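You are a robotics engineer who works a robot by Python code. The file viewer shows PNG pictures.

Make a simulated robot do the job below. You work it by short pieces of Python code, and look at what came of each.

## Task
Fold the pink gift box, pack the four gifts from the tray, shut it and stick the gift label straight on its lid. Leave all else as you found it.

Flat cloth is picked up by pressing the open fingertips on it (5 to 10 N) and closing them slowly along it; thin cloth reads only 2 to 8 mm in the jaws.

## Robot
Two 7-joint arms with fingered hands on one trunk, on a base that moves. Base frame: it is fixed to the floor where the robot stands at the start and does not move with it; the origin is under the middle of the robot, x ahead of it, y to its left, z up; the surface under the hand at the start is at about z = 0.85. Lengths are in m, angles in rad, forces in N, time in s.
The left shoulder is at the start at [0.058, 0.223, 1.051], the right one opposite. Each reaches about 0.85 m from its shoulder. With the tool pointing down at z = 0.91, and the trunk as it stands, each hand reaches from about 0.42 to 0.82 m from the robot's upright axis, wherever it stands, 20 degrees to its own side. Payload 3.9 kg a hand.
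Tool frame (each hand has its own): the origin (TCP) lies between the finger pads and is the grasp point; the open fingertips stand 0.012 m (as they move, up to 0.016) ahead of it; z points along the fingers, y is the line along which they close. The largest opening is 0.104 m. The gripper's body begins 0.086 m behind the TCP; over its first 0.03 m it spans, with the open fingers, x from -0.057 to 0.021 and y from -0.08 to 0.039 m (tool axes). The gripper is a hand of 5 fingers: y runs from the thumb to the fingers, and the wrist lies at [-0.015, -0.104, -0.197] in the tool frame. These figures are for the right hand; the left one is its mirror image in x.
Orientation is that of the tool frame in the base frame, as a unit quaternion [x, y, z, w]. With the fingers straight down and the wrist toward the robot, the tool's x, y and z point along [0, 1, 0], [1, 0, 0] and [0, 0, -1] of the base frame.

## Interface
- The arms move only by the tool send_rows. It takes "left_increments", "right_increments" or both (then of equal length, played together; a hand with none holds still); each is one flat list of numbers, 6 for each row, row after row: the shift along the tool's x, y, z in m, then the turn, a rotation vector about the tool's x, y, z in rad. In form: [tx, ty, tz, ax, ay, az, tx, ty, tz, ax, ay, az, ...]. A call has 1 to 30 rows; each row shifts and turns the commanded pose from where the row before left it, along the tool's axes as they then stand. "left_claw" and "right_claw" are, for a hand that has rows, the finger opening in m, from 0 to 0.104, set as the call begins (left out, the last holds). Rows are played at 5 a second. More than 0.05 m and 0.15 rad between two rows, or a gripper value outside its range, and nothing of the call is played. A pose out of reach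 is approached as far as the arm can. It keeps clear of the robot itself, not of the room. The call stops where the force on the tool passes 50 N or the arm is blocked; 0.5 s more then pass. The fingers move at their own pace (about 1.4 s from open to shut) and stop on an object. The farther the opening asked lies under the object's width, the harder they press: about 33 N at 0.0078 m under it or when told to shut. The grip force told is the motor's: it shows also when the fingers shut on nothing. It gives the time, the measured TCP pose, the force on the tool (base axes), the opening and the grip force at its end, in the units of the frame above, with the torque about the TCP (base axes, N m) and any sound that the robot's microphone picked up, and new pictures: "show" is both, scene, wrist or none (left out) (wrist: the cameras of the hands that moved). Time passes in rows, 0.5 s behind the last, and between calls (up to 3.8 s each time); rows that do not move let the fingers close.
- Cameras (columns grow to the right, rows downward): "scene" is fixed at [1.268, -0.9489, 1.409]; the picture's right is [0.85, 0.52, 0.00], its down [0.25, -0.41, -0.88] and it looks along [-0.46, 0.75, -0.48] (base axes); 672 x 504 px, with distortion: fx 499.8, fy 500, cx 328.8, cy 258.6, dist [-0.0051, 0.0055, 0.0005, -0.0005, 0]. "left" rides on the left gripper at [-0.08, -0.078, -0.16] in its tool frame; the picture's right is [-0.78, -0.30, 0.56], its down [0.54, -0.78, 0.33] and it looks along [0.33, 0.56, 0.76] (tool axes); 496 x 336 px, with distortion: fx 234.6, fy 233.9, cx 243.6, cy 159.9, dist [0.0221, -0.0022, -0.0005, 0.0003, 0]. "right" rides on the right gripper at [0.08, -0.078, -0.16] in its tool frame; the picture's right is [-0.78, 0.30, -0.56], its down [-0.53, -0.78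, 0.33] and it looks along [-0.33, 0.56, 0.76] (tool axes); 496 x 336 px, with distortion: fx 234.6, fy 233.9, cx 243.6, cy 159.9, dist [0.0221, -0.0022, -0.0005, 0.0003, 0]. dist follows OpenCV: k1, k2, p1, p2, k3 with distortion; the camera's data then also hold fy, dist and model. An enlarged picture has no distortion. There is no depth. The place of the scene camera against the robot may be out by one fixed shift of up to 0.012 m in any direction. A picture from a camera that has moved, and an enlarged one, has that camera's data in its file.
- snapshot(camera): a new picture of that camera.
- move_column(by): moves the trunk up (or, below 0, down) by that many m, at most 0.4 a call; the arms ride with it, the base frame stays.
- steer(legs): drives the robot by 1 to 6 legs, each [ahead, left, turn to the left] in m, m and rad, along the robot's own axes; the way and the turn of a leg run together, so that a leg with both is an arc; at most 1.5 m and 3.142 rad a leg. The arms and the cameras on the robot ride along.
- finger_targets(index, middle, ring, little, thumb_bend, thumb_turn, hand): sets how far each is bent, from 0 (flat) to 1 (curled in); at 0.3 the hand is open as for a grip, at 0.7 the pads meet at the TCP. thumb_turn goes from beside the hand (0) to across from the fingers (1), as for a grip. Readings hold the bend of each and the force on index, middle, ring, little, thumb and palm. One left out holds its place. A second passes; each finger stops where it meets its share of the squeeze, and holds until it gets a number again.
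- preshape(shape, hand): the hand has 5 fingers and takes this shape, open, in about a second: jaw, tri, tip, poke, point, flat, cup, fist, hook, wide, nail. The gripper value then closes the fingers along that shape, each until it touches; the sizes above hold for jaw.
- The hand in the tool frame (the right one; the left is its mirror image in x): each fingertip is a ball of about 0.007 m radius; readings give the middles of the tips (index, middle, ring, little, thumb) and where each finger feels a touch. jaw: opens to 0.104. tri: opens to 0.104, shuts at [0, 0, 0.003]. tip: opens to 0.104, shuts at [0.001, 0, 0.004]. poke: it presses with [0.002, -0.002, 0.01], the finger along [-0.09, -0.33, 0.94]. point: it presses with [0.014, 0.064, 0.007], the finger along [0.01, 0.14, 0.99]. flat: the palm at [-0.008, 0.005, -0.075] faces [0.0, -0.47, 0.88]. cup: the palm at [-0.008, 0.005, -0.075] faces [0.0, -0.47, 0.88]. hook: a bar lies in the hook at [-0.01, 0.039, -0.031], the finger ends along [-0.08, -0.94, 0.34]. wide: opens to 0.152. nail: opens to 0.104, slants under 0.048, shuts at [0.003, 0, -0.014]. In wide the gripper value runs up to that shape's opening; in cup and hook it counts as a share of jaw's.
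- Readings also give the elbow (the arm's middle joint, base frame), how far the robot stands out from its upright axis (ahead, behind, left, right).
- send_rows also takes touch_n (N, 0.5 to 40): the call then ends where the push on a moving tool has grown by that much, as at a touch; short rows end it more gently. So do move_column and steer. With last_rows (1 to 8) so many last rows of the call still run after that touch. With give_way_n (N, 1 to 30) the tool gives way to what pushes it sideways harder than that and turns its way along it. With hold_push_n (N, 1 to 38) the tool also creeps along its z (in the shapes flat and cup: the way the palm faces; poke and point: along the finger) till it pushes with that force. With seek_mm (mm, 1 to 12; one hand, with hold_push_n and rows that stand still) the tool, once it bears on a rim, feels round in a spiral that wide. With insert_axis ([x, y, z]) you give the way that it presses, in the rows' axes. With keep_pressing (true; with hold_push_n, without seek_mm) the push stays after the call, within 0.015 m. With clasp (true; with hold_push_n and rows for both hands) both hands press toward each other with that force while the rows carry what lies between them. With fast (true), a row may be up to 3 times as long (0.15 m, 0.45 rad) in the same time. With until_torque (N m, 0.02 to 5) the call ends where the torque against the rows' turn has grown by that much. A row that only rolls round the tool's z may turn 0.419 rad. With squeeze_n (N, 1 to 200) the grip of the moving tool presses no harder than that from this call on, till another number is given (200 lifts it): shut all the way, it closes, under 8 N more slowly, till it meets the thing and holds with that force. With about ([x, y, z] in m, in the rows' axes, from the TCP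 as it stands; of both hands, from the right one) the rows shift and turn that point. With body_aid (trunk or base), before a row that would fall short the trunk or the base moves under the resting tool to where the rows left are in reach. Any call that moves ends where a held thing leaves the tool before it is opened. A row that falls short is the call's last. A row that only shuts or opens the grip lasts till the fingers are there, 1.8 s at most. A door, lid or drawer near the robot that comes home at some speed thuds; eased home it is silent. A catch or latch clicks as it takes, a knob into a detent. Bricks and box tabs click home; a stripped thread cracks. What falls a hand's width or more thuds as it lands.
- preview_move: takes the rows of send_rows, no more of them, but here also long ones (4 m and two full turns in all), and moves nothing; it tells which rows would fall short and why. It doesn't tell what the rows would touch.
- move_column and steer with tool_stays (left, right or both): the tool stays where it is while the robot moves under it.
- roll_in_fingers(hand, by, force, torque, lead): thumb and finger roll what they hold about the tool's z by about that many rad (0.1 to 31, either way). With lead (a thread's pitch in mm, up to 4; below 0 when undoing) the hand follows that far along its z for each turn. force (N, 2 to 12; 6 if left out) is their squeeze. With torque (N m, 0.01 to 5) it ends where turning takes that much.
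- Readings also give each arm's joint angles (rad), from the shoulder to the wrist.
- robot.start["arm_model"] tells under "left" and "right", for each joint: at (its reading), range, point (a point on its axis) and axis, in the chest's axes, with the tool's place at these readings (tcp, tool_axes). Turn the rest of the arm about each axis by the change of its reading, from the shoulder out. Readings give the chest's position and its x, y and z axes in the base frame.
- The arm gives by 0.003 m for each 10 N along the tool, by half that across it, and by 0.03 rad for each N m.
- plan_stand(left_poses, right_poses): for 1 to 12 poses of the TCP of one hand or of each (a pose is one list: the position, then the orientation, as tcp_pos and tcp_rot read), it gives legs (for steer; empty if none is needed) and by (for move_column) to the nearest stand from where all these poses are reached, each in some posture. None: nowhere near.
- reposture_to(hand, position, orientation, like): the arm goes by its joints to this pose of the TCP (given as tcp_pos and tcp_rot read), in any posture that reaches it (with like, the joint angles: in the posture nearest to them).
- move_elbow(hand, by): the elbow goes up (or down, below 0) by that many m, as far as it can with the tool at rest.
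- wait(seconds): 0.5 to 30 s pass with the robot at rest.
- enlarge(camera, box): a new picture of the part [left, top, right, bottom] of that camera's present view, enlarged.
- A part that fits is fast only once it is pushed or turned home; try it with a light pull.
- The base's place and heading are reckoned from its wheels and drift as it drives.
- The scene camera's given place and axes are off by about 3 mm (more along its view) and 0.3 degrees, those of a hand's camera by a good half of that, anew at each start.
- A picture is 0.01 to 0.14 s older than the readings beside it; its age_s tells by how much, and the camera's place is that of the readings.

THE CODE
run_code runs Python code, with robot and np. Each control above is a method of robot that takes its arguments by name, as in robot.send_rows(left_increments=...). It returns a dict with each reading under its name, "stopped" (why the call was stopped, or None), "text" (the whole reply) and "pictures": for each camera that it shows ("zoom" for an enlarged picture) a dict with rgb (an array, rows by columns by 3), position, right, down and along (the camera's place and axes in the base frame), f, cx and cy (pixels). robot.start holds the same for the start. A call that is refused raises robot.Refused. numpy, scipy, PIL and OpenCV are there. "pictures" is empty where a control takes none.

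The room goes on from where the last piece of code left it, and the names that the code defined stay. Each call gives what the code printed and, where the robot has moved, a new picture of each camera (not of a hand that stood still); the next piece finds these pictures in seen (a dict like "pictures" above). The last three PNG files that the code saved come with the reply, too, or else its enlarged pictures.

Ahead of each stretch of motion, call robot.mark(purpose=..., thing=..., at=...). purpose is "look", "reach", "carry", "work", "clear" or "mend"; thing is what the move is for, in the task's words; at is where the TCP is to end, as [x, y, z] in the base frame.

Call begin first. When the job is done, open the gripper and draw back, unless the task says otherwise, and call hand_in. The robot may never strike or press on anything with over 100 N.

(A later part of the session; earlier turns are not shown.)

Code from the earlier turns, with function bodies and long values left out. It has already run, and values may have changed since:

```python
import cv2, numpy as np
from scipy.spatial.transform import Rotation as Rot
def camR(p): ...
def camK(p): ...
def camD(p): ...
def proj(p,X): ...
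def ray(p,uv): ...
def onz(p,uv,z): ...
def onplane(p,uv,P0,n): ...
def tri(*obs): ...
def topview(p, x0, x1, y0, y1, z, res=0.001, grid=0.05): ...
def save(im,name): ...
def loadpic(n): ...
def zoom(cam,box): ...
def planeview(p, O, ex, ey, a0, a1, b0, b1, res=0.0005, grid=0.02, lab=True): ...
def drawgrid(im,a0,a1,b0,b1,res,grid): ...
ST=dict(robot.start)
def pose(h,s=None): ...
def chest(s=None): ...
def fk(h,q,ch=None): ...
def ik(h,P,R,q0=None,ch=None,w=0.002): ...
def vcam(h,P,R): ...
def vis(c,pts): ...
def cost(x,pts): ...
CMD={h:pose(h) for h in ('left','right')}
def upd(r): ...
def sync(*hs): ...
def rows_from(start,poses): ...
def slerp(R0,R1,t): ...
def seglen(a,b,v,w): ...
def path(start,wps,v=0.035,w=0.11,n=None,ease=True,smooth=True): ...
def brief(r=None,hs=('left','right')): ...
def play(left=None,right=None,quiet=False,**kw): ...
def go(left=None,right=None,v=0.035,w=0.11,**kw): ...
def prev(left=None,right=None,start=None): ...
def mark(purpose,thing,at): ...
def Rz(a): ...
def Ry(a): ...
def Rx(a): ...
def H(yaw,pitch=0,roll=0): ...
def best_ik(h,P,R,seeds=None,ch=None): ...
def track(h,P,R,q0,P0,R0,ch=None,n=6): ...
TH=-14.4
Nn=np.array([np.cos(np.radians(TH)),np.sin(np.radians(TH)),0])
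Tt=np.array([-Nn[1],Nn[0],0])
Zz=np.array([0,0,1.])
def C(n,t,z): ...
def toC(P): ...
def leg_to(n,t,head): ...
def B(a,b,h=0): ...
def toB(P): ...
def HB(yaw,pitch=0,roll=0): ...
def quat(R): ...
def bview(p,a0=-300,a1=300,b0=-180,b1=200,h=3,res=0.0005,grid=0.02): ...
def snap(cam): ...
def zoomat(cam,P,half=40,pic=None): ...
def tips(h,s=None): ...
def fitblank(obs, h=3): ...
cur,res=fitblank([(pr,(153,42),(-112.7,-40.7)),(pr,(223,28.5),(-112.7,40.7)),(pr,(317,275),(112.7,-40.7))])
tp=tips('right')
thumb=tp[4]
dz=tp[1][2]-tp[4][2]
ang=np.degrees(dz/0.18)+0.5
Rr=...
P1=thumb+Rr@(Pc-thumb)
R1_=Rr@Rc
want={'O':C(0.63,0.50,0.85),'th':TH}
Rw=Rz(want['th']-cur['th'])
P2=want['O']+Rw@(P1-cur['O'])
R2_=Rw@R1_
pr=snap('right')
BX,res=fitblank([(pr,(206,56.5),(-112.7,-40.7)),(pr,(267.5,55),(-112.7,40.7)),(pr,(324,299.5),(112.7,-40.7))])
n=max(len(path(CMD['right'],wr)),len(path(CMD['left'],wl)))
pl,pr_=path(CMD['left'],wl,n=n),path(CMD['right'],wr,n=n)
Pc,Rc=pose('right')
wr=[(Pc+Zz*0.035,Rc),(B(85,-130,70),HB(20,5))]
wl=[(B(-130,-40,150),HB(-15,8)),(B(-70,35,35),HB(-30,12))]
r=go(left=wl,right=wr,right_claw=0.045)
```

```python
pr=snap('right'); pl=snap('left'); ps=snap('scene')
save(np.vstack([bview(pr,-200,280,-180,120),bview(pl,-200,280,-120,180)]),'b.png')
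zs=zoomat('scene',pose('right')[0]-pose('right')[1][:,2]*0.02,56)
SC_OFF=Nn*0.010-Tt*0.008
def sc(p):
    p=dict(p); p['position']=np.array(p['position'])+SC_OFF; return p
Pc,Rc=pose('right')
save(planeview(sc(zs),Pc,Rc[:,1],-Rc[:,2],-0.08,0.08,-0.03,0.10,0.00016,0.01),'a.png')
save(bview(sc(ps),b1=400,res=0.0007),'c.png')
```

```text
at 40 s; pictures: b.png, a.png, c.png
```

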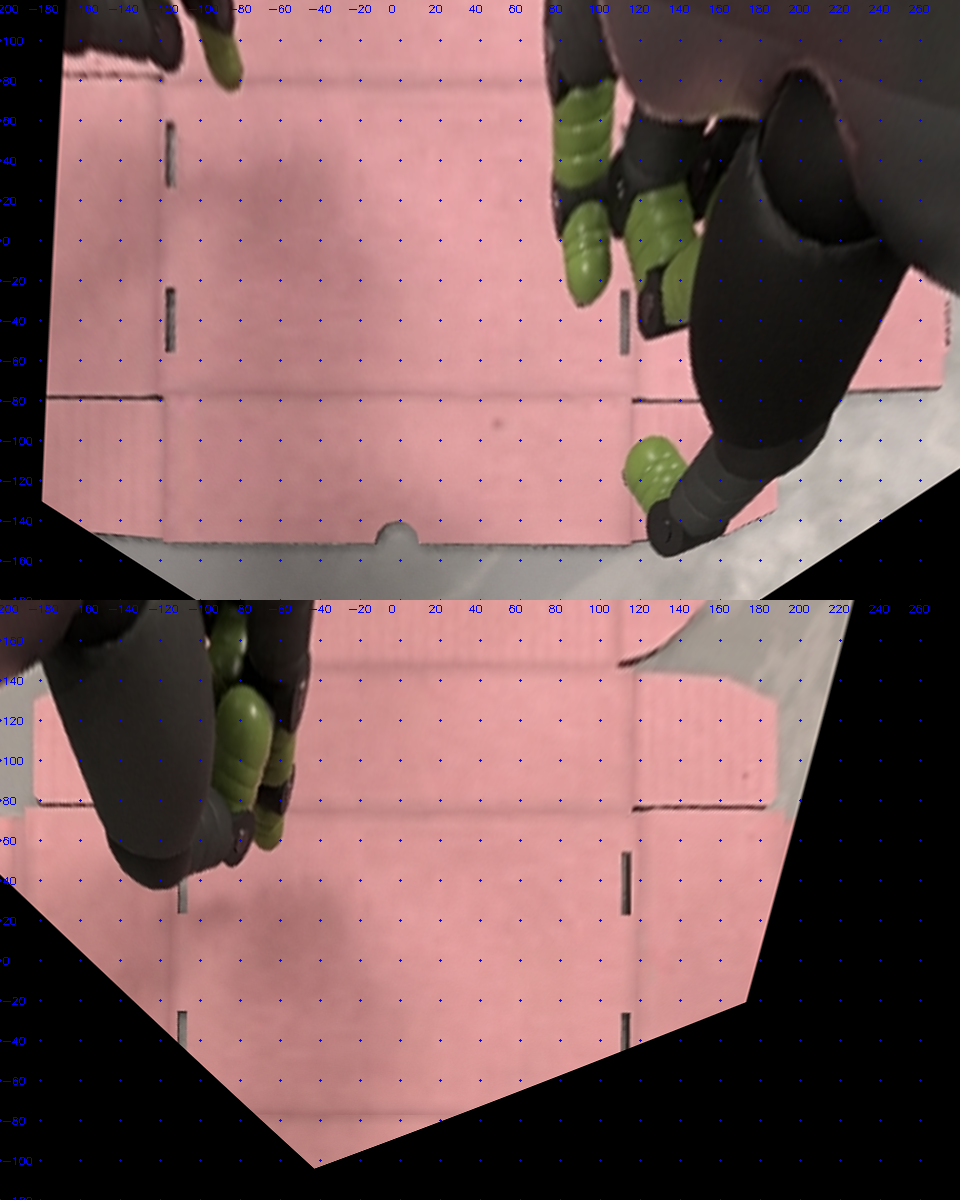

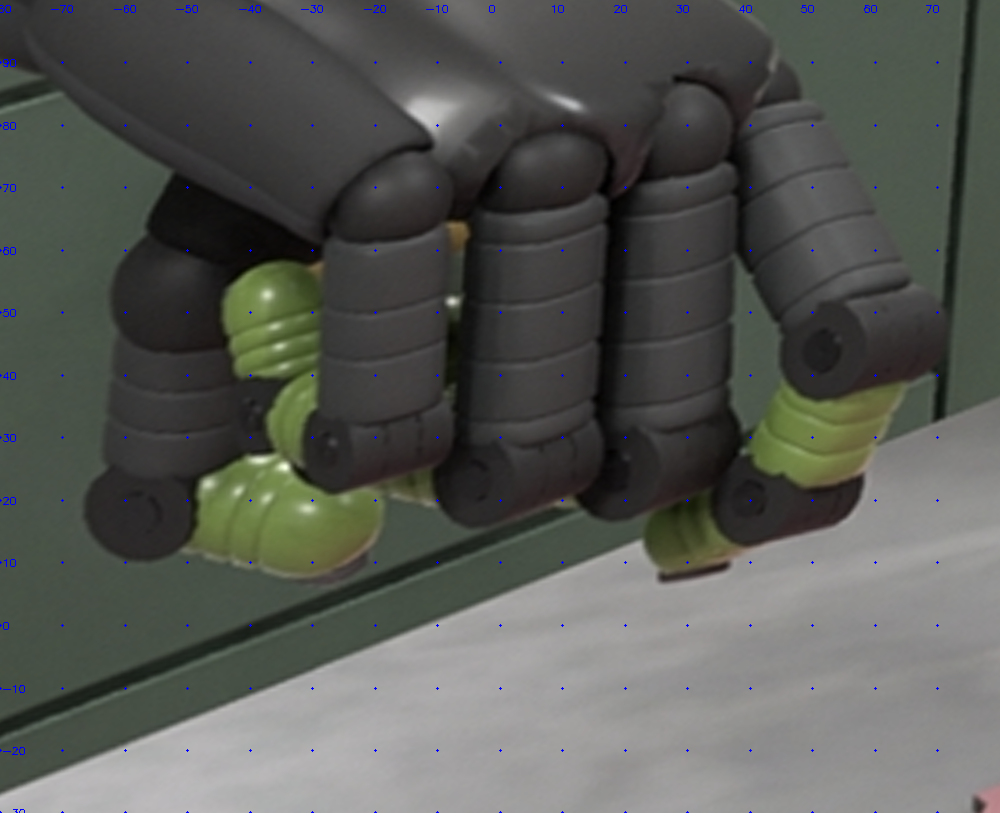

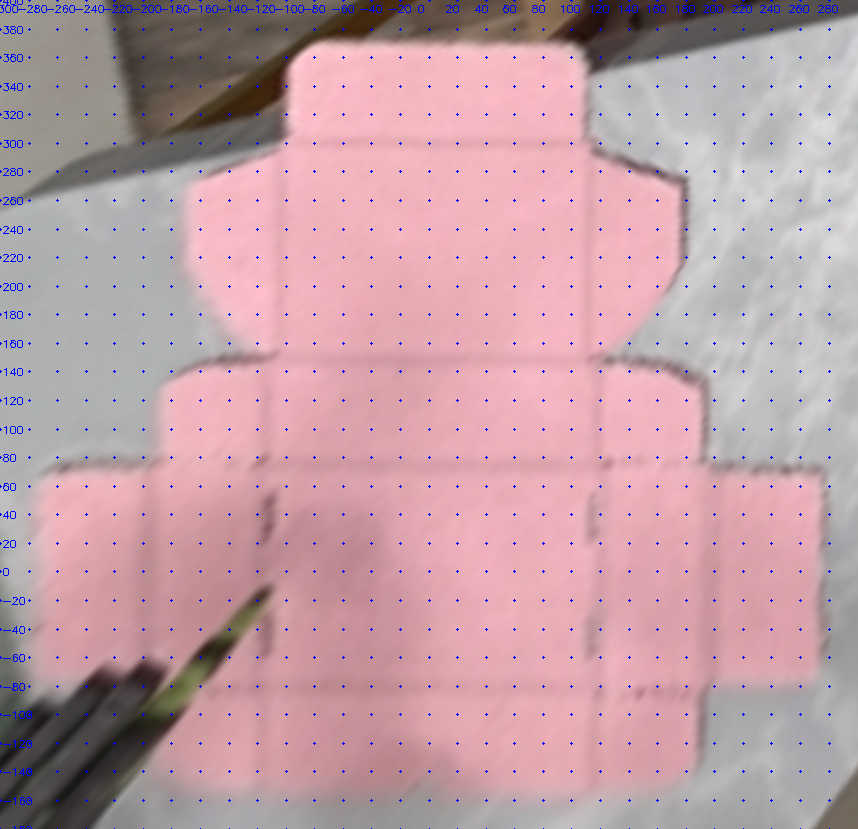

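```python
def at(pt,target,R): return (np.array(target)-R@np.array(pt),R)
def rel(h,d,R=None): return (CMD[h][0]+np.array(d),CMD[h][1] if R is None else R)
def dB(a,b,h=0): return B(a,b,h)-B(0,0,0)
def line(h,tg,v=0.003,w=0.05): return path(CMD[h],[tg],v=v,w=w,ease=False)
def F(h,r=None):
    f=np.array((r or ST)[h+'_contact_force']); return np.array([f@dB(1000,0),f@dB(0,1000),f[2]]).round(1)
sync()
NT=np.array([0.001,-0.022,-0.0075]); Rs=HB(15,3)
mark('reach','pink gift box front wall',at(NT,B(70,-157,0),Rs)[0])
go(left=[(B(-70,35,20),HB(-30,12))],right=[at(NT,B(72,-159,30),Rs),at(NT,B(70,-157,7),Rs)],v=0.02,quiet=True)
r=play(left=line('left',rel('left',dB(0,0,-15))),touch_n=5); print(toB(pose('left')[0]))
r=play(left=line('left',rel('left',dB(0,0,-8)),v=0.004)+[rel('left',dB(0,0,-8))]); print(F('left'))
r=play(right=line('right',rel('right',dB(0,0,-14)),v=0.002),touch_n=3)
p,R=pose('right'); print('nail',toB(p+R@NT),F('right'))
save(zoomat('scene',p+R@NT-SC_OFF,20)['rgb'],'a.png')
```

```text
t 42.8 stopped: stopped in row 6 (left hand): the force on the tool changed by as much as was asked; the commanded pose now lies on the row's line, as far along as the tool got
  left [0.8067 0.3441 0.8627] err [0. 0. 0.] rot 0.0 F [1.3, 0.1, 0.7] T [-0.04, -0.01, -0.01] w 0.0 ff [0.9, 0.0, 0.0, 0.0, 0.1, 0.1] q [1.461, 0.44, -1.152, 1.314, 1.208, -0.925, 0.042]
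  text: ["left joints allow a turn about the tool's z of: [1.047, -2.269]", "stopped in row 6 (left hand): the force on the tool changed by as much as was asked; the commanded pose now lies on the row's line, as far along as the tool got"]
[-72.5335  35.4216  12.7   ]
t 43.7 stopped: None
  left [0.8066 0.344  0.8633] err [-0.1 -0.1  8.6] rot 0.0 F [0.9, -0.7, 10.7] T [-0.07, 0.01, 0.01] w 0.0 ff [10.6, 0.0, 0.1, 0.0, 0.1, 0.1] q [1.457, 0.436, -1.15, 1.307, 1.206, -0.923, 0.038]
  text: ["left joints allow a turn about the tool's z of: [1.047, -2.269]"]
[ 0.2  1.1 10.7]
t 45.4 stopped: stopped in row 6 (right hand): the force on the tool changed by as much as was asked; the commanded pose now lies on the row's line, as far along as the tool got
  right [0.5928 0.2985 0.8458] err [0. 0. 0.] rot 0.0 F [0.4, 0.7, 1.5] T [-0.01, -0.06, -0.02] w 0.044 ff [1.2, 0.1, 0.1, 0.0, 0.0, 0.1] q [1.826, 0.539, -1.716, 2.143, 0.876, -1.466, 1.642]
  text: ["right joints allow a turn about the tool's z of: [1.571, -4.189]", "stopped in row 6 (right hand): the force on the tool changed by as much as was asked; the commanded pose now lies on the row's line, as far along as the tool got"]
nail [  69.6787 -156.6623    2.1369] [-0.8  0.   1.5]
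at 45 s; pictures: scene, right, left, a.png
```

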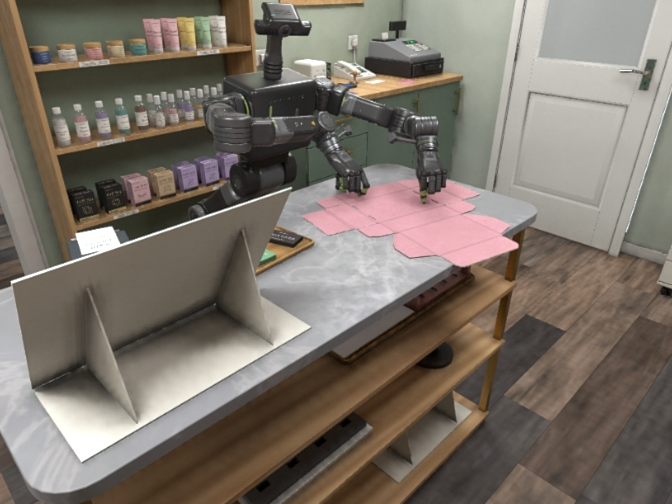

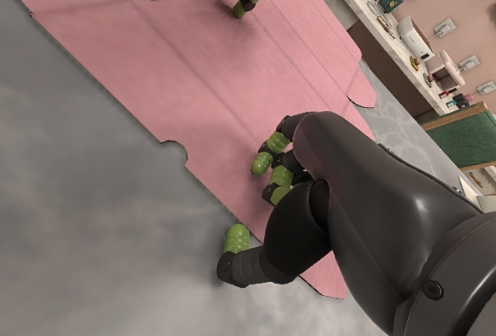

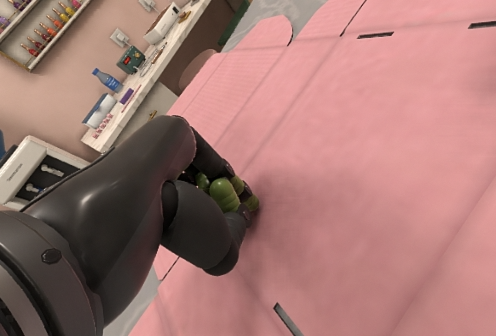

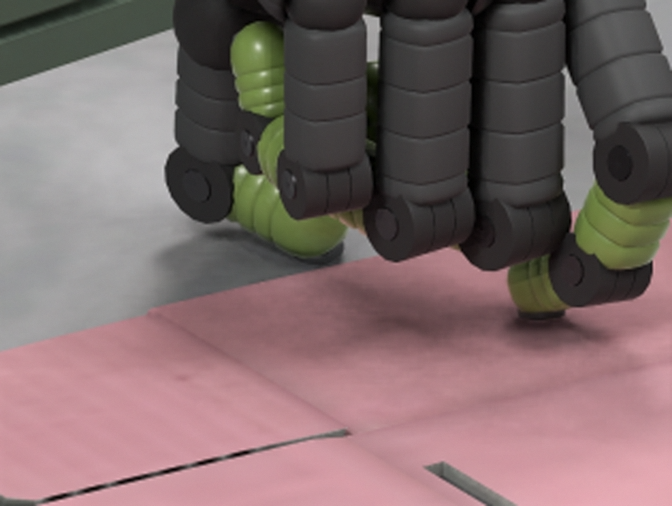

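```python
mark('work','pink gift box front wall',at(NT,B(70,-144,0),Rs)[0])
r=upd(robot.finger_targets(index=0.95,hand='right')); print(r['right_fingertips'],r['right_finger forces'])
play(left=[rel('left',dB(0,0,-5))],quiet=True)
r=play(right=line('right',rel('right',dB(0,0,-8)),v=0.002),touch_n=3)
p,R=pose('right'); print('nail',toB(p+R@NT),F('right'),F('left'))
z0=zoomat('scene',p+R@NT-SC_OFF,16); save(z0['rgb'],'a.png')
```

```text
[[0.006, 0.0237, -0.0104], [-0.009, -0.0036, -0.0474], [-0.0245, -0.0065, -0.0548], [-0.0365, -0.0073, -0.0618], [0.0011, -0.03, -0.0154]] [6.7, 0.0, 0.1, 0.0, 0.0, 0.0]
t 48.3 stopped: stopped in row 3 (right hand): the force on the tool changed by as much as was asked; the commanded pose now lies on the row's line, as far along as the tool got
  right [0.5945 0.2989 0.851 ] err [0. 0. 0.] rot 0.0 F [1.4, 0.0, 2.8] T [0.01, -0.05, -0.04] w 0.0381 ff [2.7, 0.1, 0.0, 0.0, 0.1, 0.1] q [1.829, 0.541, -1.709, 2.143, 0.874, -1.473, 1.642]
  text: ["right joints allow a turn about the tool's z of: [1.571, -4.189]", "stopped in row 3 (right hand): the force on the tool changed by as much as was asked; the commanded pose now lies on the row's line, as far along as the tool got"]
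nail [  68.4117 -155.4216    7.1127] [-0.6  1.2  2.8] [-0.9  0.8  0.8]
at 48 s; pictures: scene, right, a.png
```

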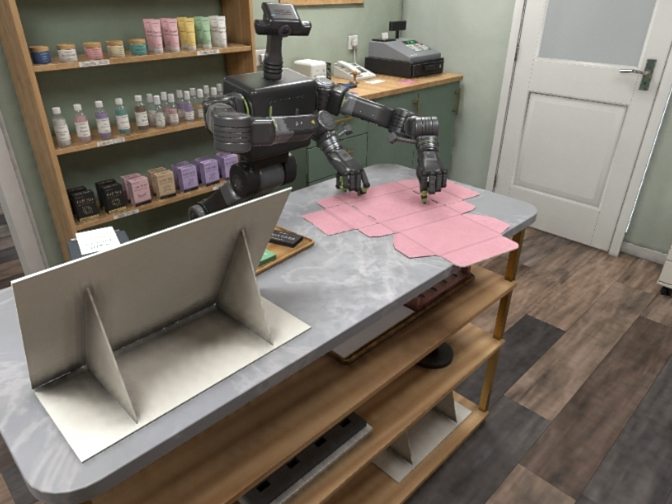

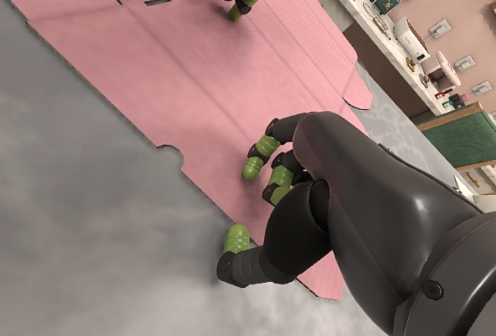

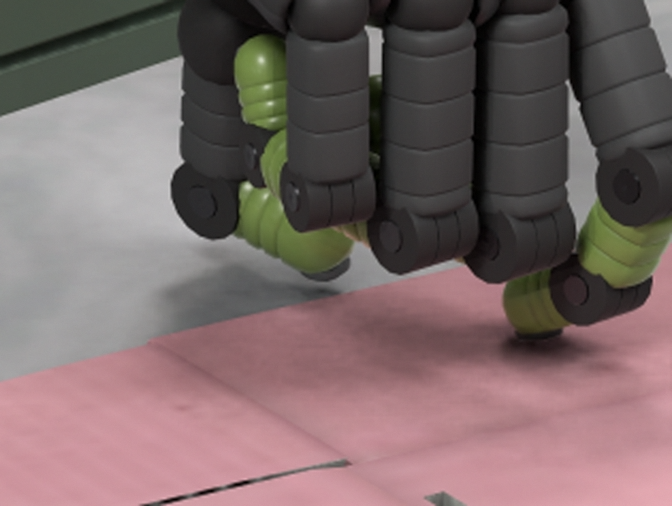

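```python
sync()
mark('mend','pink gift box front wall',at(NT,B(70,-157,0),Rs)[0])
r=play(left=[CMD['left']]*4,hold_push_n=16,keep_pressing=True); print(F('left'))
r=play(right=line('right',rel('right',dB(0,-1,14)),v=0.007)); print(r['right_fingertips'],r['right_bend'],F('left'))
if r['right_bend'][0]<0.88:
    r=upd(robot.finger_targets(index=0.95,hand='right')); print(r['right_fingertips'],r['right_bend'],r['right_finger forces'],F('left'))
p,R=pose('right'); print('nail',toB(p+R@NT))
```

```text
t 49.3 stopped: None
  left [0.8082 0.3437 0.8614] err [0. 0. 0.] rot 0.0 F [1.1, -1.3, 14.9] T [-0.12, 0.05, 0.0] w 0.0 ff [15.8, 0.0, 0.0, 0.0, 0.0, 0.1] q [1.442, 0.44, -1.138, 1.309, 1.203, -0.899, 0.026]
  text: ["left joints allow a turn about the tool's z of: [1.047, -2.269]"]
[ 0.7  1.6 14.9]
t 50.4 stopped: None
  right [0.5917 0.3007 0.8634] err [-1.9  1.3 -1.6] rot 0.004 F [0.1, -0.2, 0.8] T [0.0, -0.01, -0.02] w 0.0373 ff [0.1, 0.1, 0.0, 0.0, 0.0, 0.1] q [1.848, 0.541, -1.684, 2.143, 0.913, -1.489, 1.627]
  text: ["right joints allow a turn about the tool's z of: [1.571, -4.189]"]
[[0.0062, 0.021, -0.0097], [-0.009, -0.0036, -0.0474], [-0.0245, -0.0065, -0.0548], [-0.0365, -0.0073, -0.0618], [0.0011, -0.03, -0.0154]] [0.69, 0.93, 0.95, 0.96, 0.4, 1.0] [ 0.3 -0.5 17.1]
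[[0.0036, -0.012, -0.0499], [-0.009, -0.0036, -0.0474], [-0.0245, -0.0065, -0.0548], [-0.0365, -0.0073, -0.0618], [0.0011, -0.03, -0.0154]] [0.95, 0.93, 0.95, 0.96, 0.4, 1.0] [0.0, 0.1, 0.0, 0.0, 0.0, 0.1] [-1.  -5.9 17.4]
nail [  68.3331 -158.0264   19.7018]
at 53 s; pictures: scene, right
```

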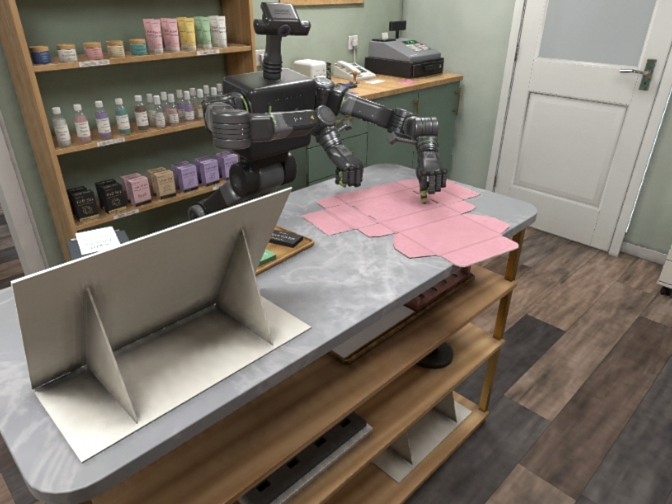

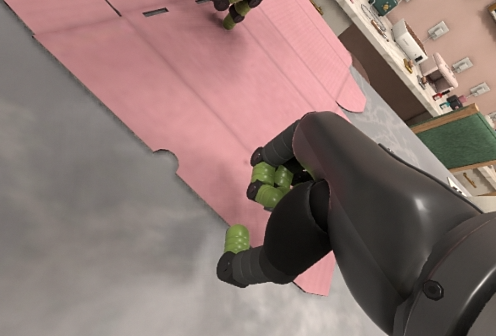

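```python
sync('right')
pr=snap('right'); e=toB(onz(pr,[(100,107),(140,142),(200,200),(215,213)],0.853)); print(e)
eb=e[:,1].mean()
mark('work','pink gift box front wall',at(NT,B(70,-144,0),Rs)[0])
go(right=[at(NT,B(70,eb-6,5),Rs)],v=0.01,quiet=True)
r=play(right=line('right',rel('right',dB(0,0,-10)),v=0.002),touch_n=3)
p,R=pose('right'); print('nail',toB(p+R@NT),F('right'),F('left'))
z0=zoomat('scene',p+R@NT-SC_OFF,16); save(z0['rgb'],'a.png')
```

```text
[[ -57.6413 -154.2197    3.    ]
 [ -22.5038 -152.5619    3.    ]
 [  39.7165 -153.0484    3.    ]
 [  55.7654 -152.1939    3.    ]]
t 54.6 stopped: stopped in row 4 (right hand): the force on the tool changed by as much as was asked; the commanded pose now lies on the row's line, as far along as the tool got
  right [0.5891 0.2994 0.8445] err [0. 0. 0.] rot 0.0 F [-0.6, 1.0, 0.4] T [0.0, 0.02, -0.02] w 0.0242 ff [0.0, 0.1, 0.0, 0.0, 1.0, 0.0] q [1.81, 0.545, -1.703, 2.14, 0.878, -1.475, 1.63]
  text: ["right joints allow a turn about the tool's z of: [1.571, -4.189]", "stopped in row 4 (right hand): the force on the tool changed by as much as was asked; the commanded pose now lies on the row's line, as far along as the tool got"]
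nail [  70.4264 -160.3523    0.9882] [-0.6 -1.   0.4] [-1.5 -6.6 17.3]
at 55 s; pictures: scene, right, a.png
```

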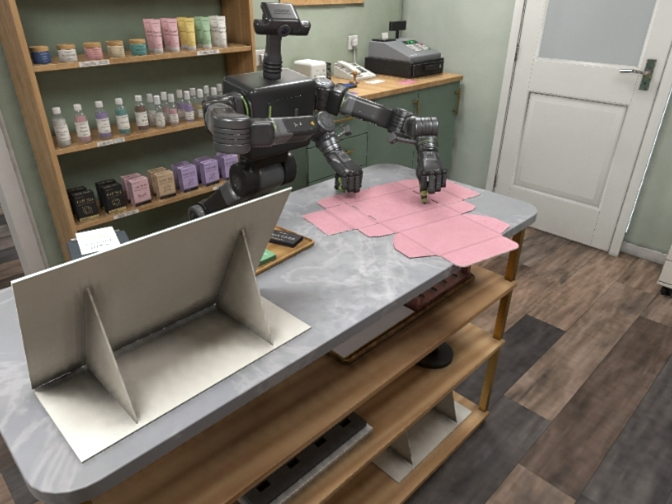

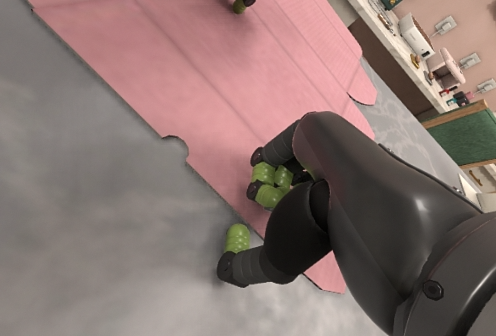

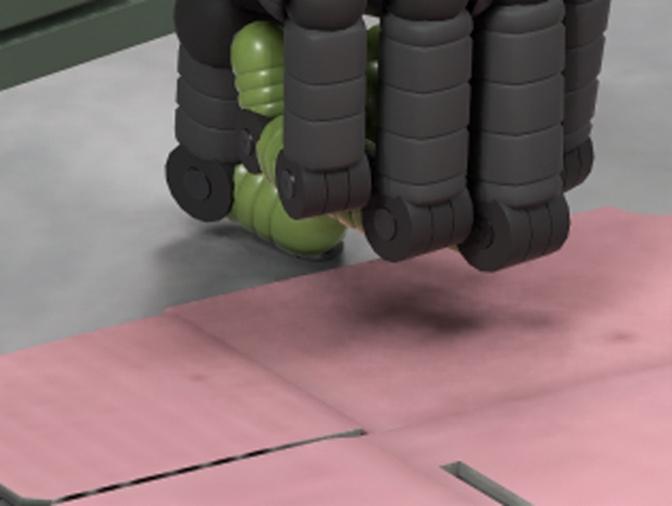

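```python
p0_=CMD['right'][0]; R_=CMD['right'][1]
pts=[(p0_+dB(0,2*k,-min(2.5,1.25*k)),R_) for k in range(1,10)]
r=play(right=pts,touch_n=9)
p,R=pose('right'); print('nail',toB(p+R@NT),F('right'),F('left'))
z0=zoomat('scene',p+R@NT-SC_OFF,16); save(z0['rgb'],'a.png')
save(zoomat('right',p+R@NT,40)['rgb'],'b.png')
```

```text
t 57.1 stopped: stopped in row 9 (right hand): the force on the tool changed by as much as was asked; the commanded pose now lies on the row's line, as far along as the tool got
  right [0.6026 0.2938 0.8432] err [0. 0. 0.] rot 0.0 F [-1.6, 1.2, 5.0] T [0.03, 0.12, 0.01] w 0.0246 ff [0.0, 0.0, 0.0, 0.0, 6.3, 0.0] q [1.805, 0.55, -1.696, 2.091, 0.883, -1.443, 1.583]
  text: ["right joints allow a turn about the tool's z of: [1.745, -4.014]", "stopped in row 9 (right hand): the force on the tool changed by as much as was asked; the commanded pose now lies on the row's line, as far along as the tool got"]
nail [  69.4192 -145.728    -0.2131] [-0.3 -2.   5. ] [-1.4 -2.2 16.3]
at 57 s; pictures: scene, right, a.png, b.png
```

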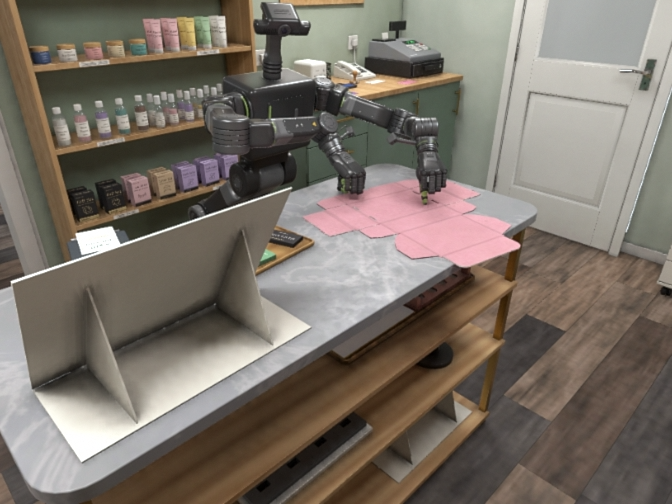

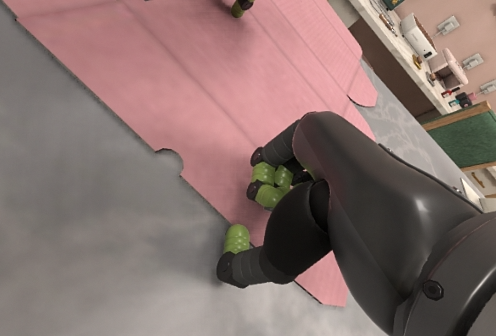

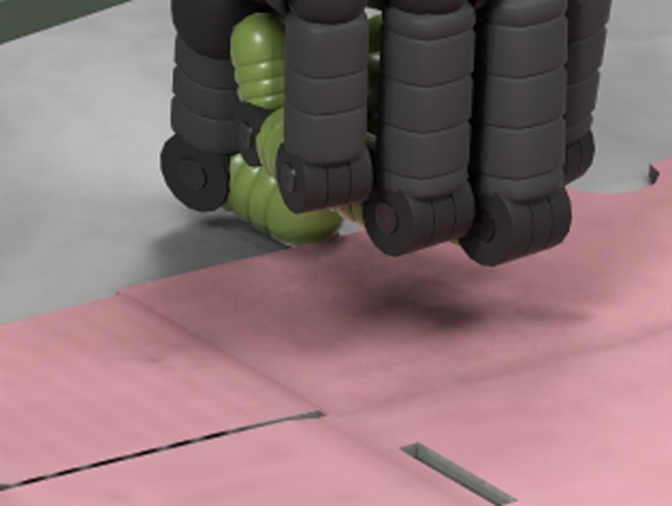

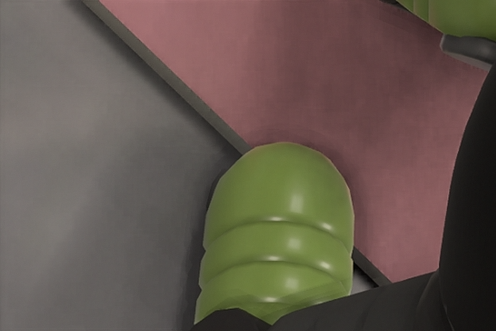

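```python
pr=snap('right'); zr=zoomat('right',p+R@NT,40)
e=toB(onz(zr,[(100,0),(180,78),(245,141),(362,262),(385,285)],0.853)); print(e)
e=toB(onz(zr,[(84,0),(170,84),(238,153)],0.850)); print(e)
print(toB(tips('right')[4]), ST['right_fingertips'][4])
print([k for k in ST.keys()])
print(ST['text'])
save(bview(pr,-200,280,-180,120),'b.png')
save(planeview(sc(z0),p,R[:,1],-R[:,2],-0.07,0.02,-0.01,0.04,0.0001,0.005),'a.png')
```

```text
[[  41.3331 -145.4971    3.    ]
 [  54.7417 -145.4785    3.    ]
 [  65.8838 -145.4277    3.    ]
 [  87.0773 -146.0643    3.    ]
 [  91.2872 -146.1165    3.    ]]
[[  40.4766 -145.335     0.    ]
 [  55.08   -145.3503    0.    ]
 [  67.1123 -145.6085    0.    ]]
[  71.8705 -155.1063    6.6933] [0.0011, -0.0314, -0.0148]
['stopped', 'text', 't', 'left_tcp_pos', 'left_tcp_rot', 'left_contact_force', 'left_wrist_torque', 'left_grip_width', 'left_grasp_force', 'left_shape', 'left_bend', 'left_finger forces', 'left_fingertips', 'left_joint angles', 'left_elbow', 'right_tcp_pos', 'right_tcp_rot', 'right_contact_force', 'right_wrist_torque', 'right_grip_width', 'right_grasp_force', 'right_shape', 'right_bend', 'right_finger forces', 'right_fingertips', 'right_joint angles', 'right_elbow', 'trunk travel left (down, up)', 'robot x, y, heading', 'stands out', 'chest position', 'chest axes', 'pictures', 'arm_model', "right joints allow a turn about the tool's z of", 'right_touch', 'stopped in row 6 (right hand)', 'left_mean force', 'right_mean force', "left joints allow a turn about the tool's z of", 'stopped in row 4 (right hand)', 'left_touch', 'stopped in row 6 (left hand)', 'stopped in row 3 (right hand)', 'left_still pressing with', 'stopped in row 9 (right hand)']
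t: 57.1
left_tcp_pos: [0.8078, 0.3456, 0.8614]
left_tcp_rot: [0.952, 0.282, 0.037, 0.116]
left_contact_force: [-1.3, 2.2, 16.3]
left_still pressing with: 16
left_wrist_torque: [-0.22, -0.09, 0.01]
left_grip_width: 0.0
left_grasp_force: 0.0
left_shape: poke
left_bend: [0.64, 0.93, 0.95, 0.96, 1.0, 1.0]
left_finger forces: [15.7, 0.0, 0.1, 0.0, 0.0, 0.0]
left_fingertips: [[-0.0005, 0.0064, 0.0048], [0.009, -0.004, -0.0467], [0.0254, -0.0065, -0.0551], [0.0372, -0.0086, -0.0626], [-0.0058, -0.0027, -0.0408]]
left_touch: [[-0.0028, 0.0108, 0.0118], -, -, -, -]
left_joint angles: [1.436, 0.443, -1.136, 1.314, 1.201, -0.895, 0.026]
left_elbow: [0.5669, 0.7207, 0.9682]
right_tcp_pos: [0.6026, 0.2938, 0.8432]
right_tcp_rot: [0.775, 0.632, 0.013, 0.016]
right_contact_force: [-1.6, 1.2, 5.0]
right_wrist_torque: [0.03, 0.12, 0.01]
right_grip_width: 0.0246
right_grasp_force: 3.4
right_shape: fingers
right_bend: [0.95, 0.93, 0.95, 0.96, 0.4, 1.0]
right_finger forces: [0.0, 0.0, 0.0, 0.0, 6.3, 0.0]
right_fingertips: [[0.0036, -0.012, -0.0499], [-0.009, -0.0036, -0.0474], [-0.0245, -0.0065, -0.0548], [-0.0365, -0.0073, -0.0618], [0.0011, -0.0314, -0.0148]]
right_touch: [-, -, -, -, [-0.0024, -0.0253, -0.0067]]
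right_joint angles: [1.805, 0.55, -1.696, 2.091, 0.883, -1.443, 1.583]
right_elbow: [0.389, 0.0158, 1.0674]
right joints allow a turn about the tool's z of: [1.745, -4.014]
trunk travel left (down, up): [-0.177, 0.215]
robot x, y, heading: [0.1421, 0.4641, -0.242]
stands out: [0.72, 0.424, 0.427, 0.442]
chest position: [0.1601, 0.4623, 1.0583]
chest axes: [[0.9575, -0.2374, -0.1638], [0.2406, 0.9706, -0.0002], [0.1591, -0.0392, 0.9865]]
stopped in row 9 (right hand): the force on the tool changed by as much as was asked; the commanded pose now lies on the row's line, as far along as the tool got
at 57 s; pictures: b.png, a.png
```

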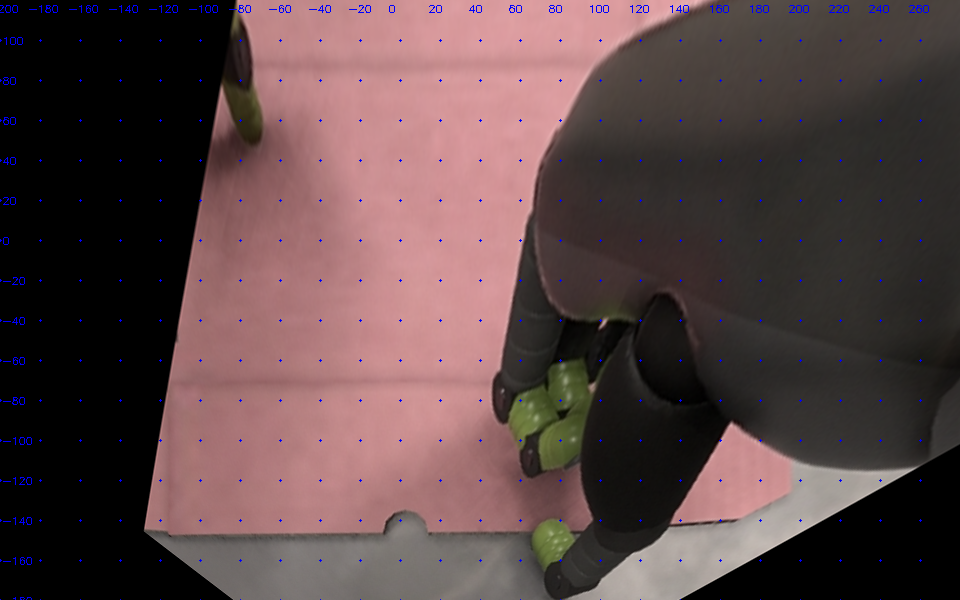

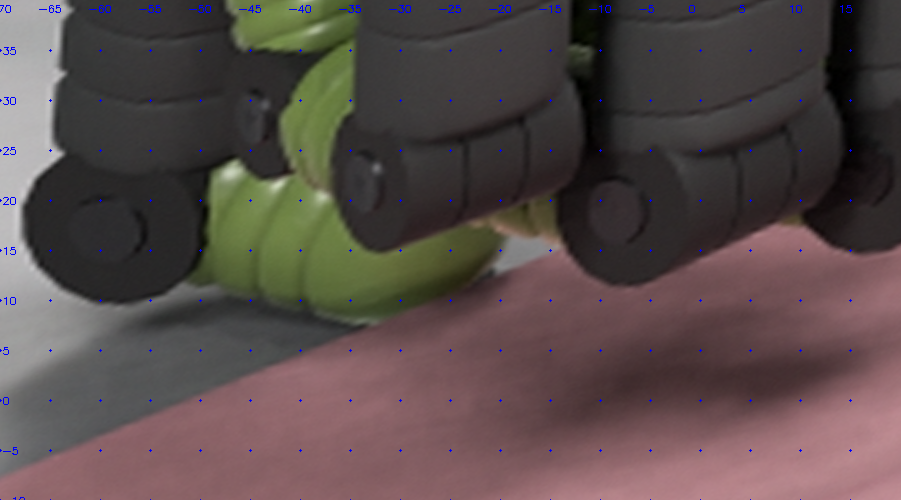

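```python
BX['O']=B(3,5.5,0)
p0_,R_=CMD['right']
pts=[(p0_+dB(0,b,h),R_) for b,h in [(1.5,0),(2.5,0.7),(3,2),(3.3,4),(3.6,6),(4,8),(4.5,10),(5,12)]]
r=play(right=pts)
p,R=pose('right'); print('nail',toB(p+R@NT),F('right'),F('left'),r.get('right_touch'))
z0=zoomat('scene',p+R@NT-SC_OFF,24); save(z0['rgb'],'a.png')
save(zoomat('right',p+R@NT,60)['rgb'],'b.png')
```

```text
t 59.3 stopped: None
  right [0.6064 0.2892 0.8513] err [-0.7 -2.3 -3.9] rot 0.004 F [-4.4, 0.8, -1.5] T [-0.01, -0.06, -0.04] w 0.0263 ff [0.0, 0.0, 0.1, 0.0, 3.8, 0.0] q [1.815, 0.562, -1.682, 2.089, 0.899, -1.442, 1.564]
  text: ["right joints allow a turn about the tool's z of: [1.745, -4.014]"]
nail [  68.7989 -145.7781    7.8331] [ 1.3 -4.3 -1.5] [ 1.9  6.4 15.6] [None, None, None, None, [-0.0024, -0.0272, -0.0062]]
at 59 s; pictures: scene, right, a.png, b.png
```

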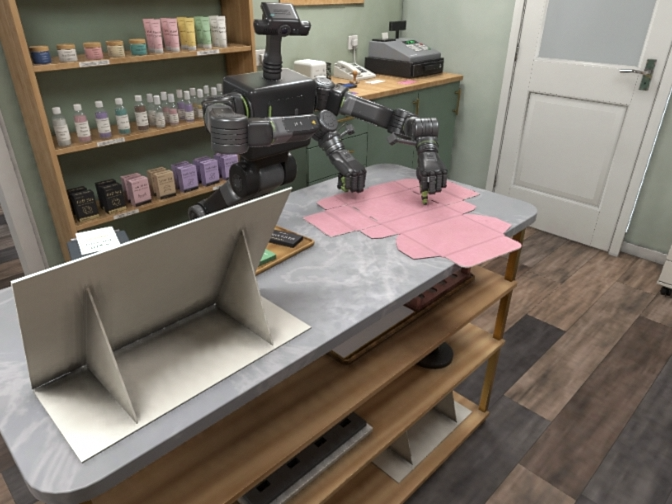

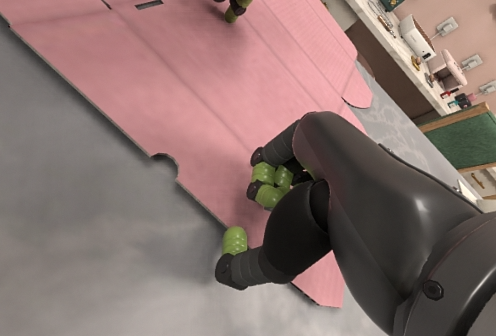

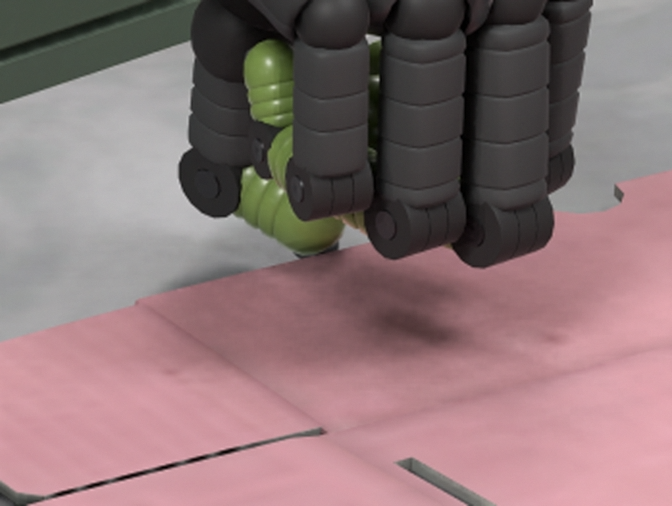

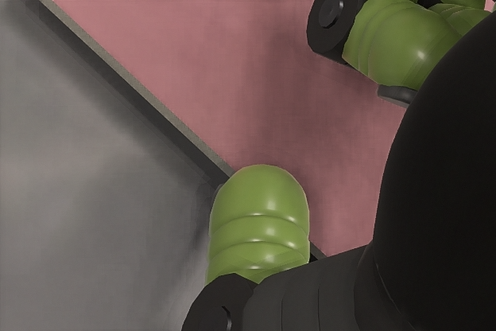

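```python
pr=snap('right'); pl=snap('left')
save(np.vstack([bview(pr,-200,280,-180,120),bview(pl,-200,280,-120,180)]),'b.png')
print(ST['right_fingertips'][4], ST['right_mean force'] if 'right_mean force' in r else None)
cp=p+R@np.array(r['right_touch'][4]); print('contact',toB(cp))
```

```text
[0.0016, -0.0324, -0.0141] None
contact [  73.4196 -149.8497    6.2964]
at 59 s; pictures: b.png
```

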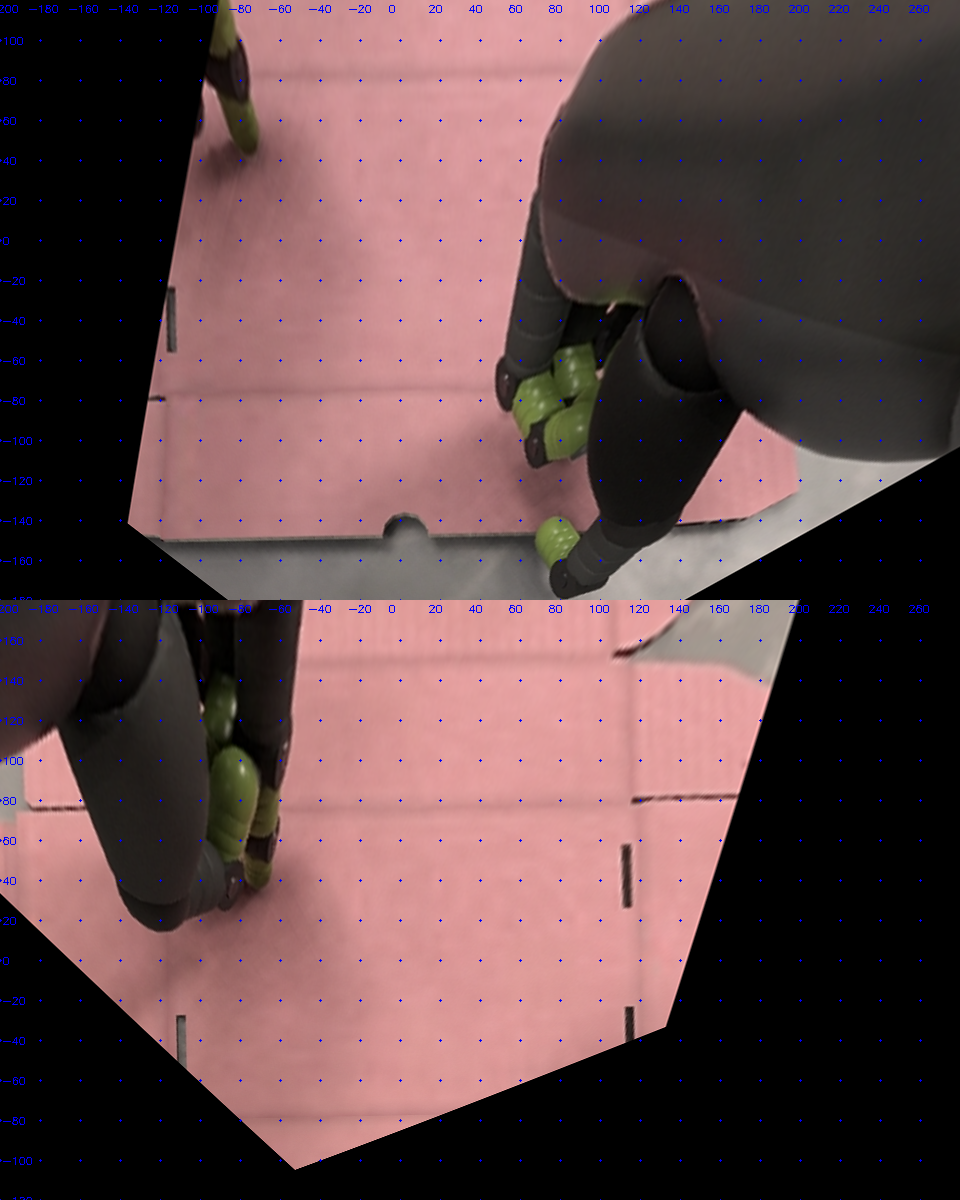

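```python
BX['O']=B(0,1.5,0); BX['th']+=1.0
c0=toB(cp); hb,hh=-76.5,3.0
rad=np.hypot(c0[1]-hb,c0[2]-hh); t0=np.arctan2(c0[2]-hh,hb-c0[1]); print(c0,rad,np.degrees(t0))
p0_,R_=CMD['right']; pts=[]
for k,t in enumerate(np.linspace(t0,np.radians(35),11)[1:]):
    rr=rad-min(1.5,0.5*(k+1))
    pts.append((p0_+dB(0,hb-rr*np.cos(t)-c0[1],hh+rr*np.sin(t)-c0[2]),R_))
r=play(right=pts)
p,R=pose('right'); print('nail',toB(p+R@NT),F('right'),F('left'),r.get('right_touch'))
z0=zoomat('scene',B(70,-100,20)-SC_OFF,45); save(z0['rgb'],'a.png')
```

```text
[  70.767  -152.608     6.2964] 76.1793685230166 2.4800205176258396
t 62.6 stopped: None
  right [0.6207 0.2825 0.8927] err [ 0.2 -2.5 -2. ] rot 0.01 F [0.6, 0.7, 0.2] T [-0.01, -0.01, 0.02] w 0.0245 ff [0.0, 0.1, 0.1, 0.0, 0.0, 0.1] q [1.874, 0.567, -1.613, 2.037, 0.998, -1.457, 1.478]
  text: ["right joints allow a turn about the tool's z of: [1.92, -3.84]"]
nail [  66.0228 -132.6874   49.1539] [-0.9  0.2  0.2] [ 1.1  4.4 16.6] None
at 63 s; pictures: scene, right, a.png
```

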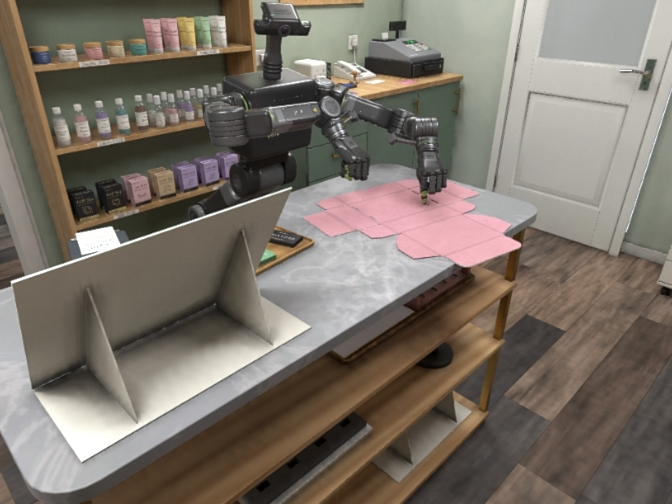

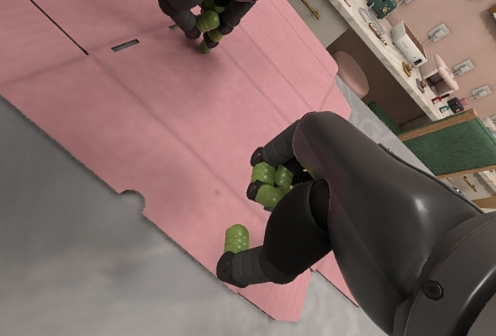

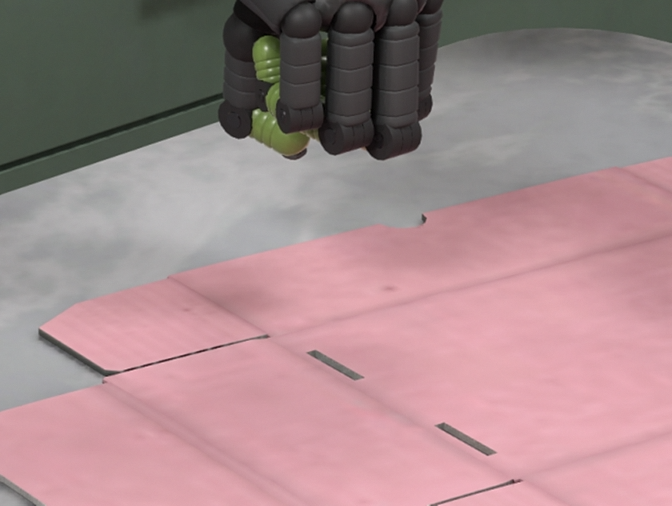

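```python
sync('right')
TB=np.array([0.0011,-0.030,-0.0154])
def qprev(h,tg):
    a={h+'_increments':rows_from(CMD[h],tg if isinstance(tg,list) else [tg])}
    try: return robot.preview_move(**a)['text'].split('\n')[0][:330]
    except robot.Refused as e: return 'refused '+str(e)
for n_,t_ in ((0.33,0.47),(0.33,0.42)):
  for yaw,pitch in ((20,20),(40,20),(55,22),(70,25)):
    R_=H(TH+yaw,pitch); tg=at(TB,C(n_,t_,0.835),R_)
    q,ep,er_,pts=track('right',tg[0],R_,np.array(ST['right_joint angles']),*pose('right'))
    print(n_,t_,yaw,pitch,q.round(2),round(ep*1000),toC(pts[3]).round(2),qprev('right',tg))
pr=snap('right'); zr=zoomat('right',B(0,-150,0),70); zs=zoomat('scene',B(60,-130,0)-SC_OFF,45)
save(zr['rgb'],'a.png')
```

```text
0.33 0.47 20 20 [ 1.96  0.17 -2.06  2.51  0.51 -1.67  2.17] 19 [0.4  0.23 1.11] right hand would fall short: row 1 (row 1: joint 4 at its end (1 is at the shoulder); short by 0.046 m and 0.105 rad; the last pose is in reach with the trunk moved by 0.05 m; with body_aid the robot looks for a place from which the rows are in reach)
0.33 0.47 40 20 [ 1.68  0.58 -1.85  2.51  0.35 -1.22  1.51] 23 [0.37 0.1  1.03] right hand would fall short: row 1 (row 1: joint 4 at its end (1 is at the shoulder); short by 0.054 m and 0.192 rad; the last pose is in reach with the trunk moved by 0.05 m; with body_aid the robot looks for a place from which the rows are in reach)
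0.33 0.47 55 22 [ 1.57  0.77 -1.77  2.51  0.35 -0.86  1.18] 12 [0.33 0.05 1.01] right hand would fall short: row 1 (row 1: joint 4 at its end (1 is at the shoulder); short by 0.048 m and 0.227 rad; the last pose is in reach with the trunk moved by 0.05 m; with body_aid the robot looks for a place from which the rows are in reach)
0.33 0.47 70 25 [ 1.5   0.88 -1.71  2.49  0.5  -0.58  0.84] 0 [0.3  0.03 1.  ] every row is in reach
0.33 0.42 20 20 [ 1.93  0.37 -2.05  2.51  0.53 -1.56  1.99] 42 [0.39 0.16 1.11] right hand would fall short: row 1 (row 1: joint 4 at its end (1 is at the shoulder); short by 0.069 m and 0.157 rad; the last pose is in reach with the trunk moved by 0.1 m; with body_aid the robot looks for a place from which the rows are in reach)
0.33 0.42 40 20 [ 1.73  0.88 -1.91  2.51  0.41 -0.88  1.34] 34 [0.31 0.03 1.04] right hand would fall short: row 1 (row 1: joint 4 at its end (1 is at the shoulder); short by 0.069 m and 0.262 rad; the last pose is in reach with the trunk moved by 0.1 m; with body_aid the robot looks for a place from which the rows are in reach)
0.33 0.42 55 22 [ 1.62  1.02 -1.83  2.51  0.46 -0.59  1.01] 18 [ 0.27 -0.    1.03] right hand would fall short: row 1 (row 1: joint 4 at its end (1 is at the shoulder); short by 0.065 m and 0.332 rad; the last pose is in reach with the trunk moved by 0.05 m; with body_aid the robot looks for a place from which the rows are in reach)
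0.33 0.42 70 25 [ 1.55  1.09 -1.77  2.51  0.69 -0.41  0.61] 1 [ 0.25 -0.02  1.02] right hand would fall short: row 1 (row 1: joint 4 at its end (1 is at the shoulder); short by 0.036 m and 0.209 rad; the last pose is in reach with the trunk moved by 0.05 m; with body_aid the robot looks for a place from which the rows are in reach)
at 63 s; pictures: scene, a.png
```

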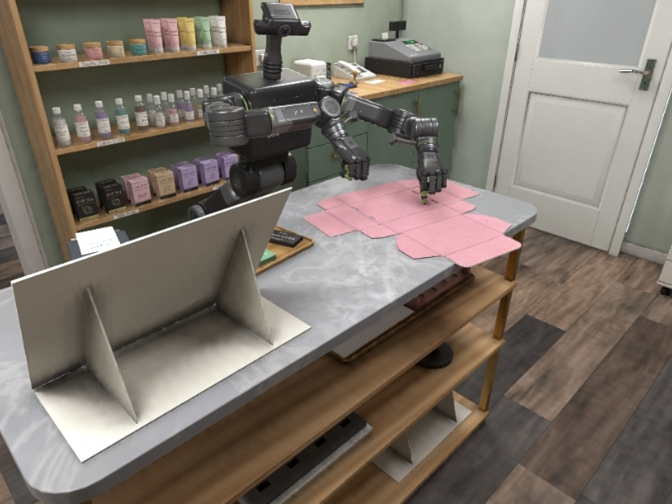

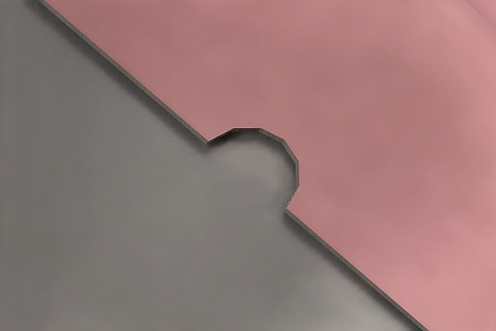

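```python
zs=zoomat('scene',B(40,-120,0)-SC_OFF,34); save(zs['rgb'],'a.png')
zs2=zoomat('scene',B(170,-110,0)-SC_OFF,20); save(zs2['rgb'],'b.png')
save(bview(pr,-200,280,-180,120),'c.png')
```

```text
at 63 s; pictures: a.png, b.png, c.png
```

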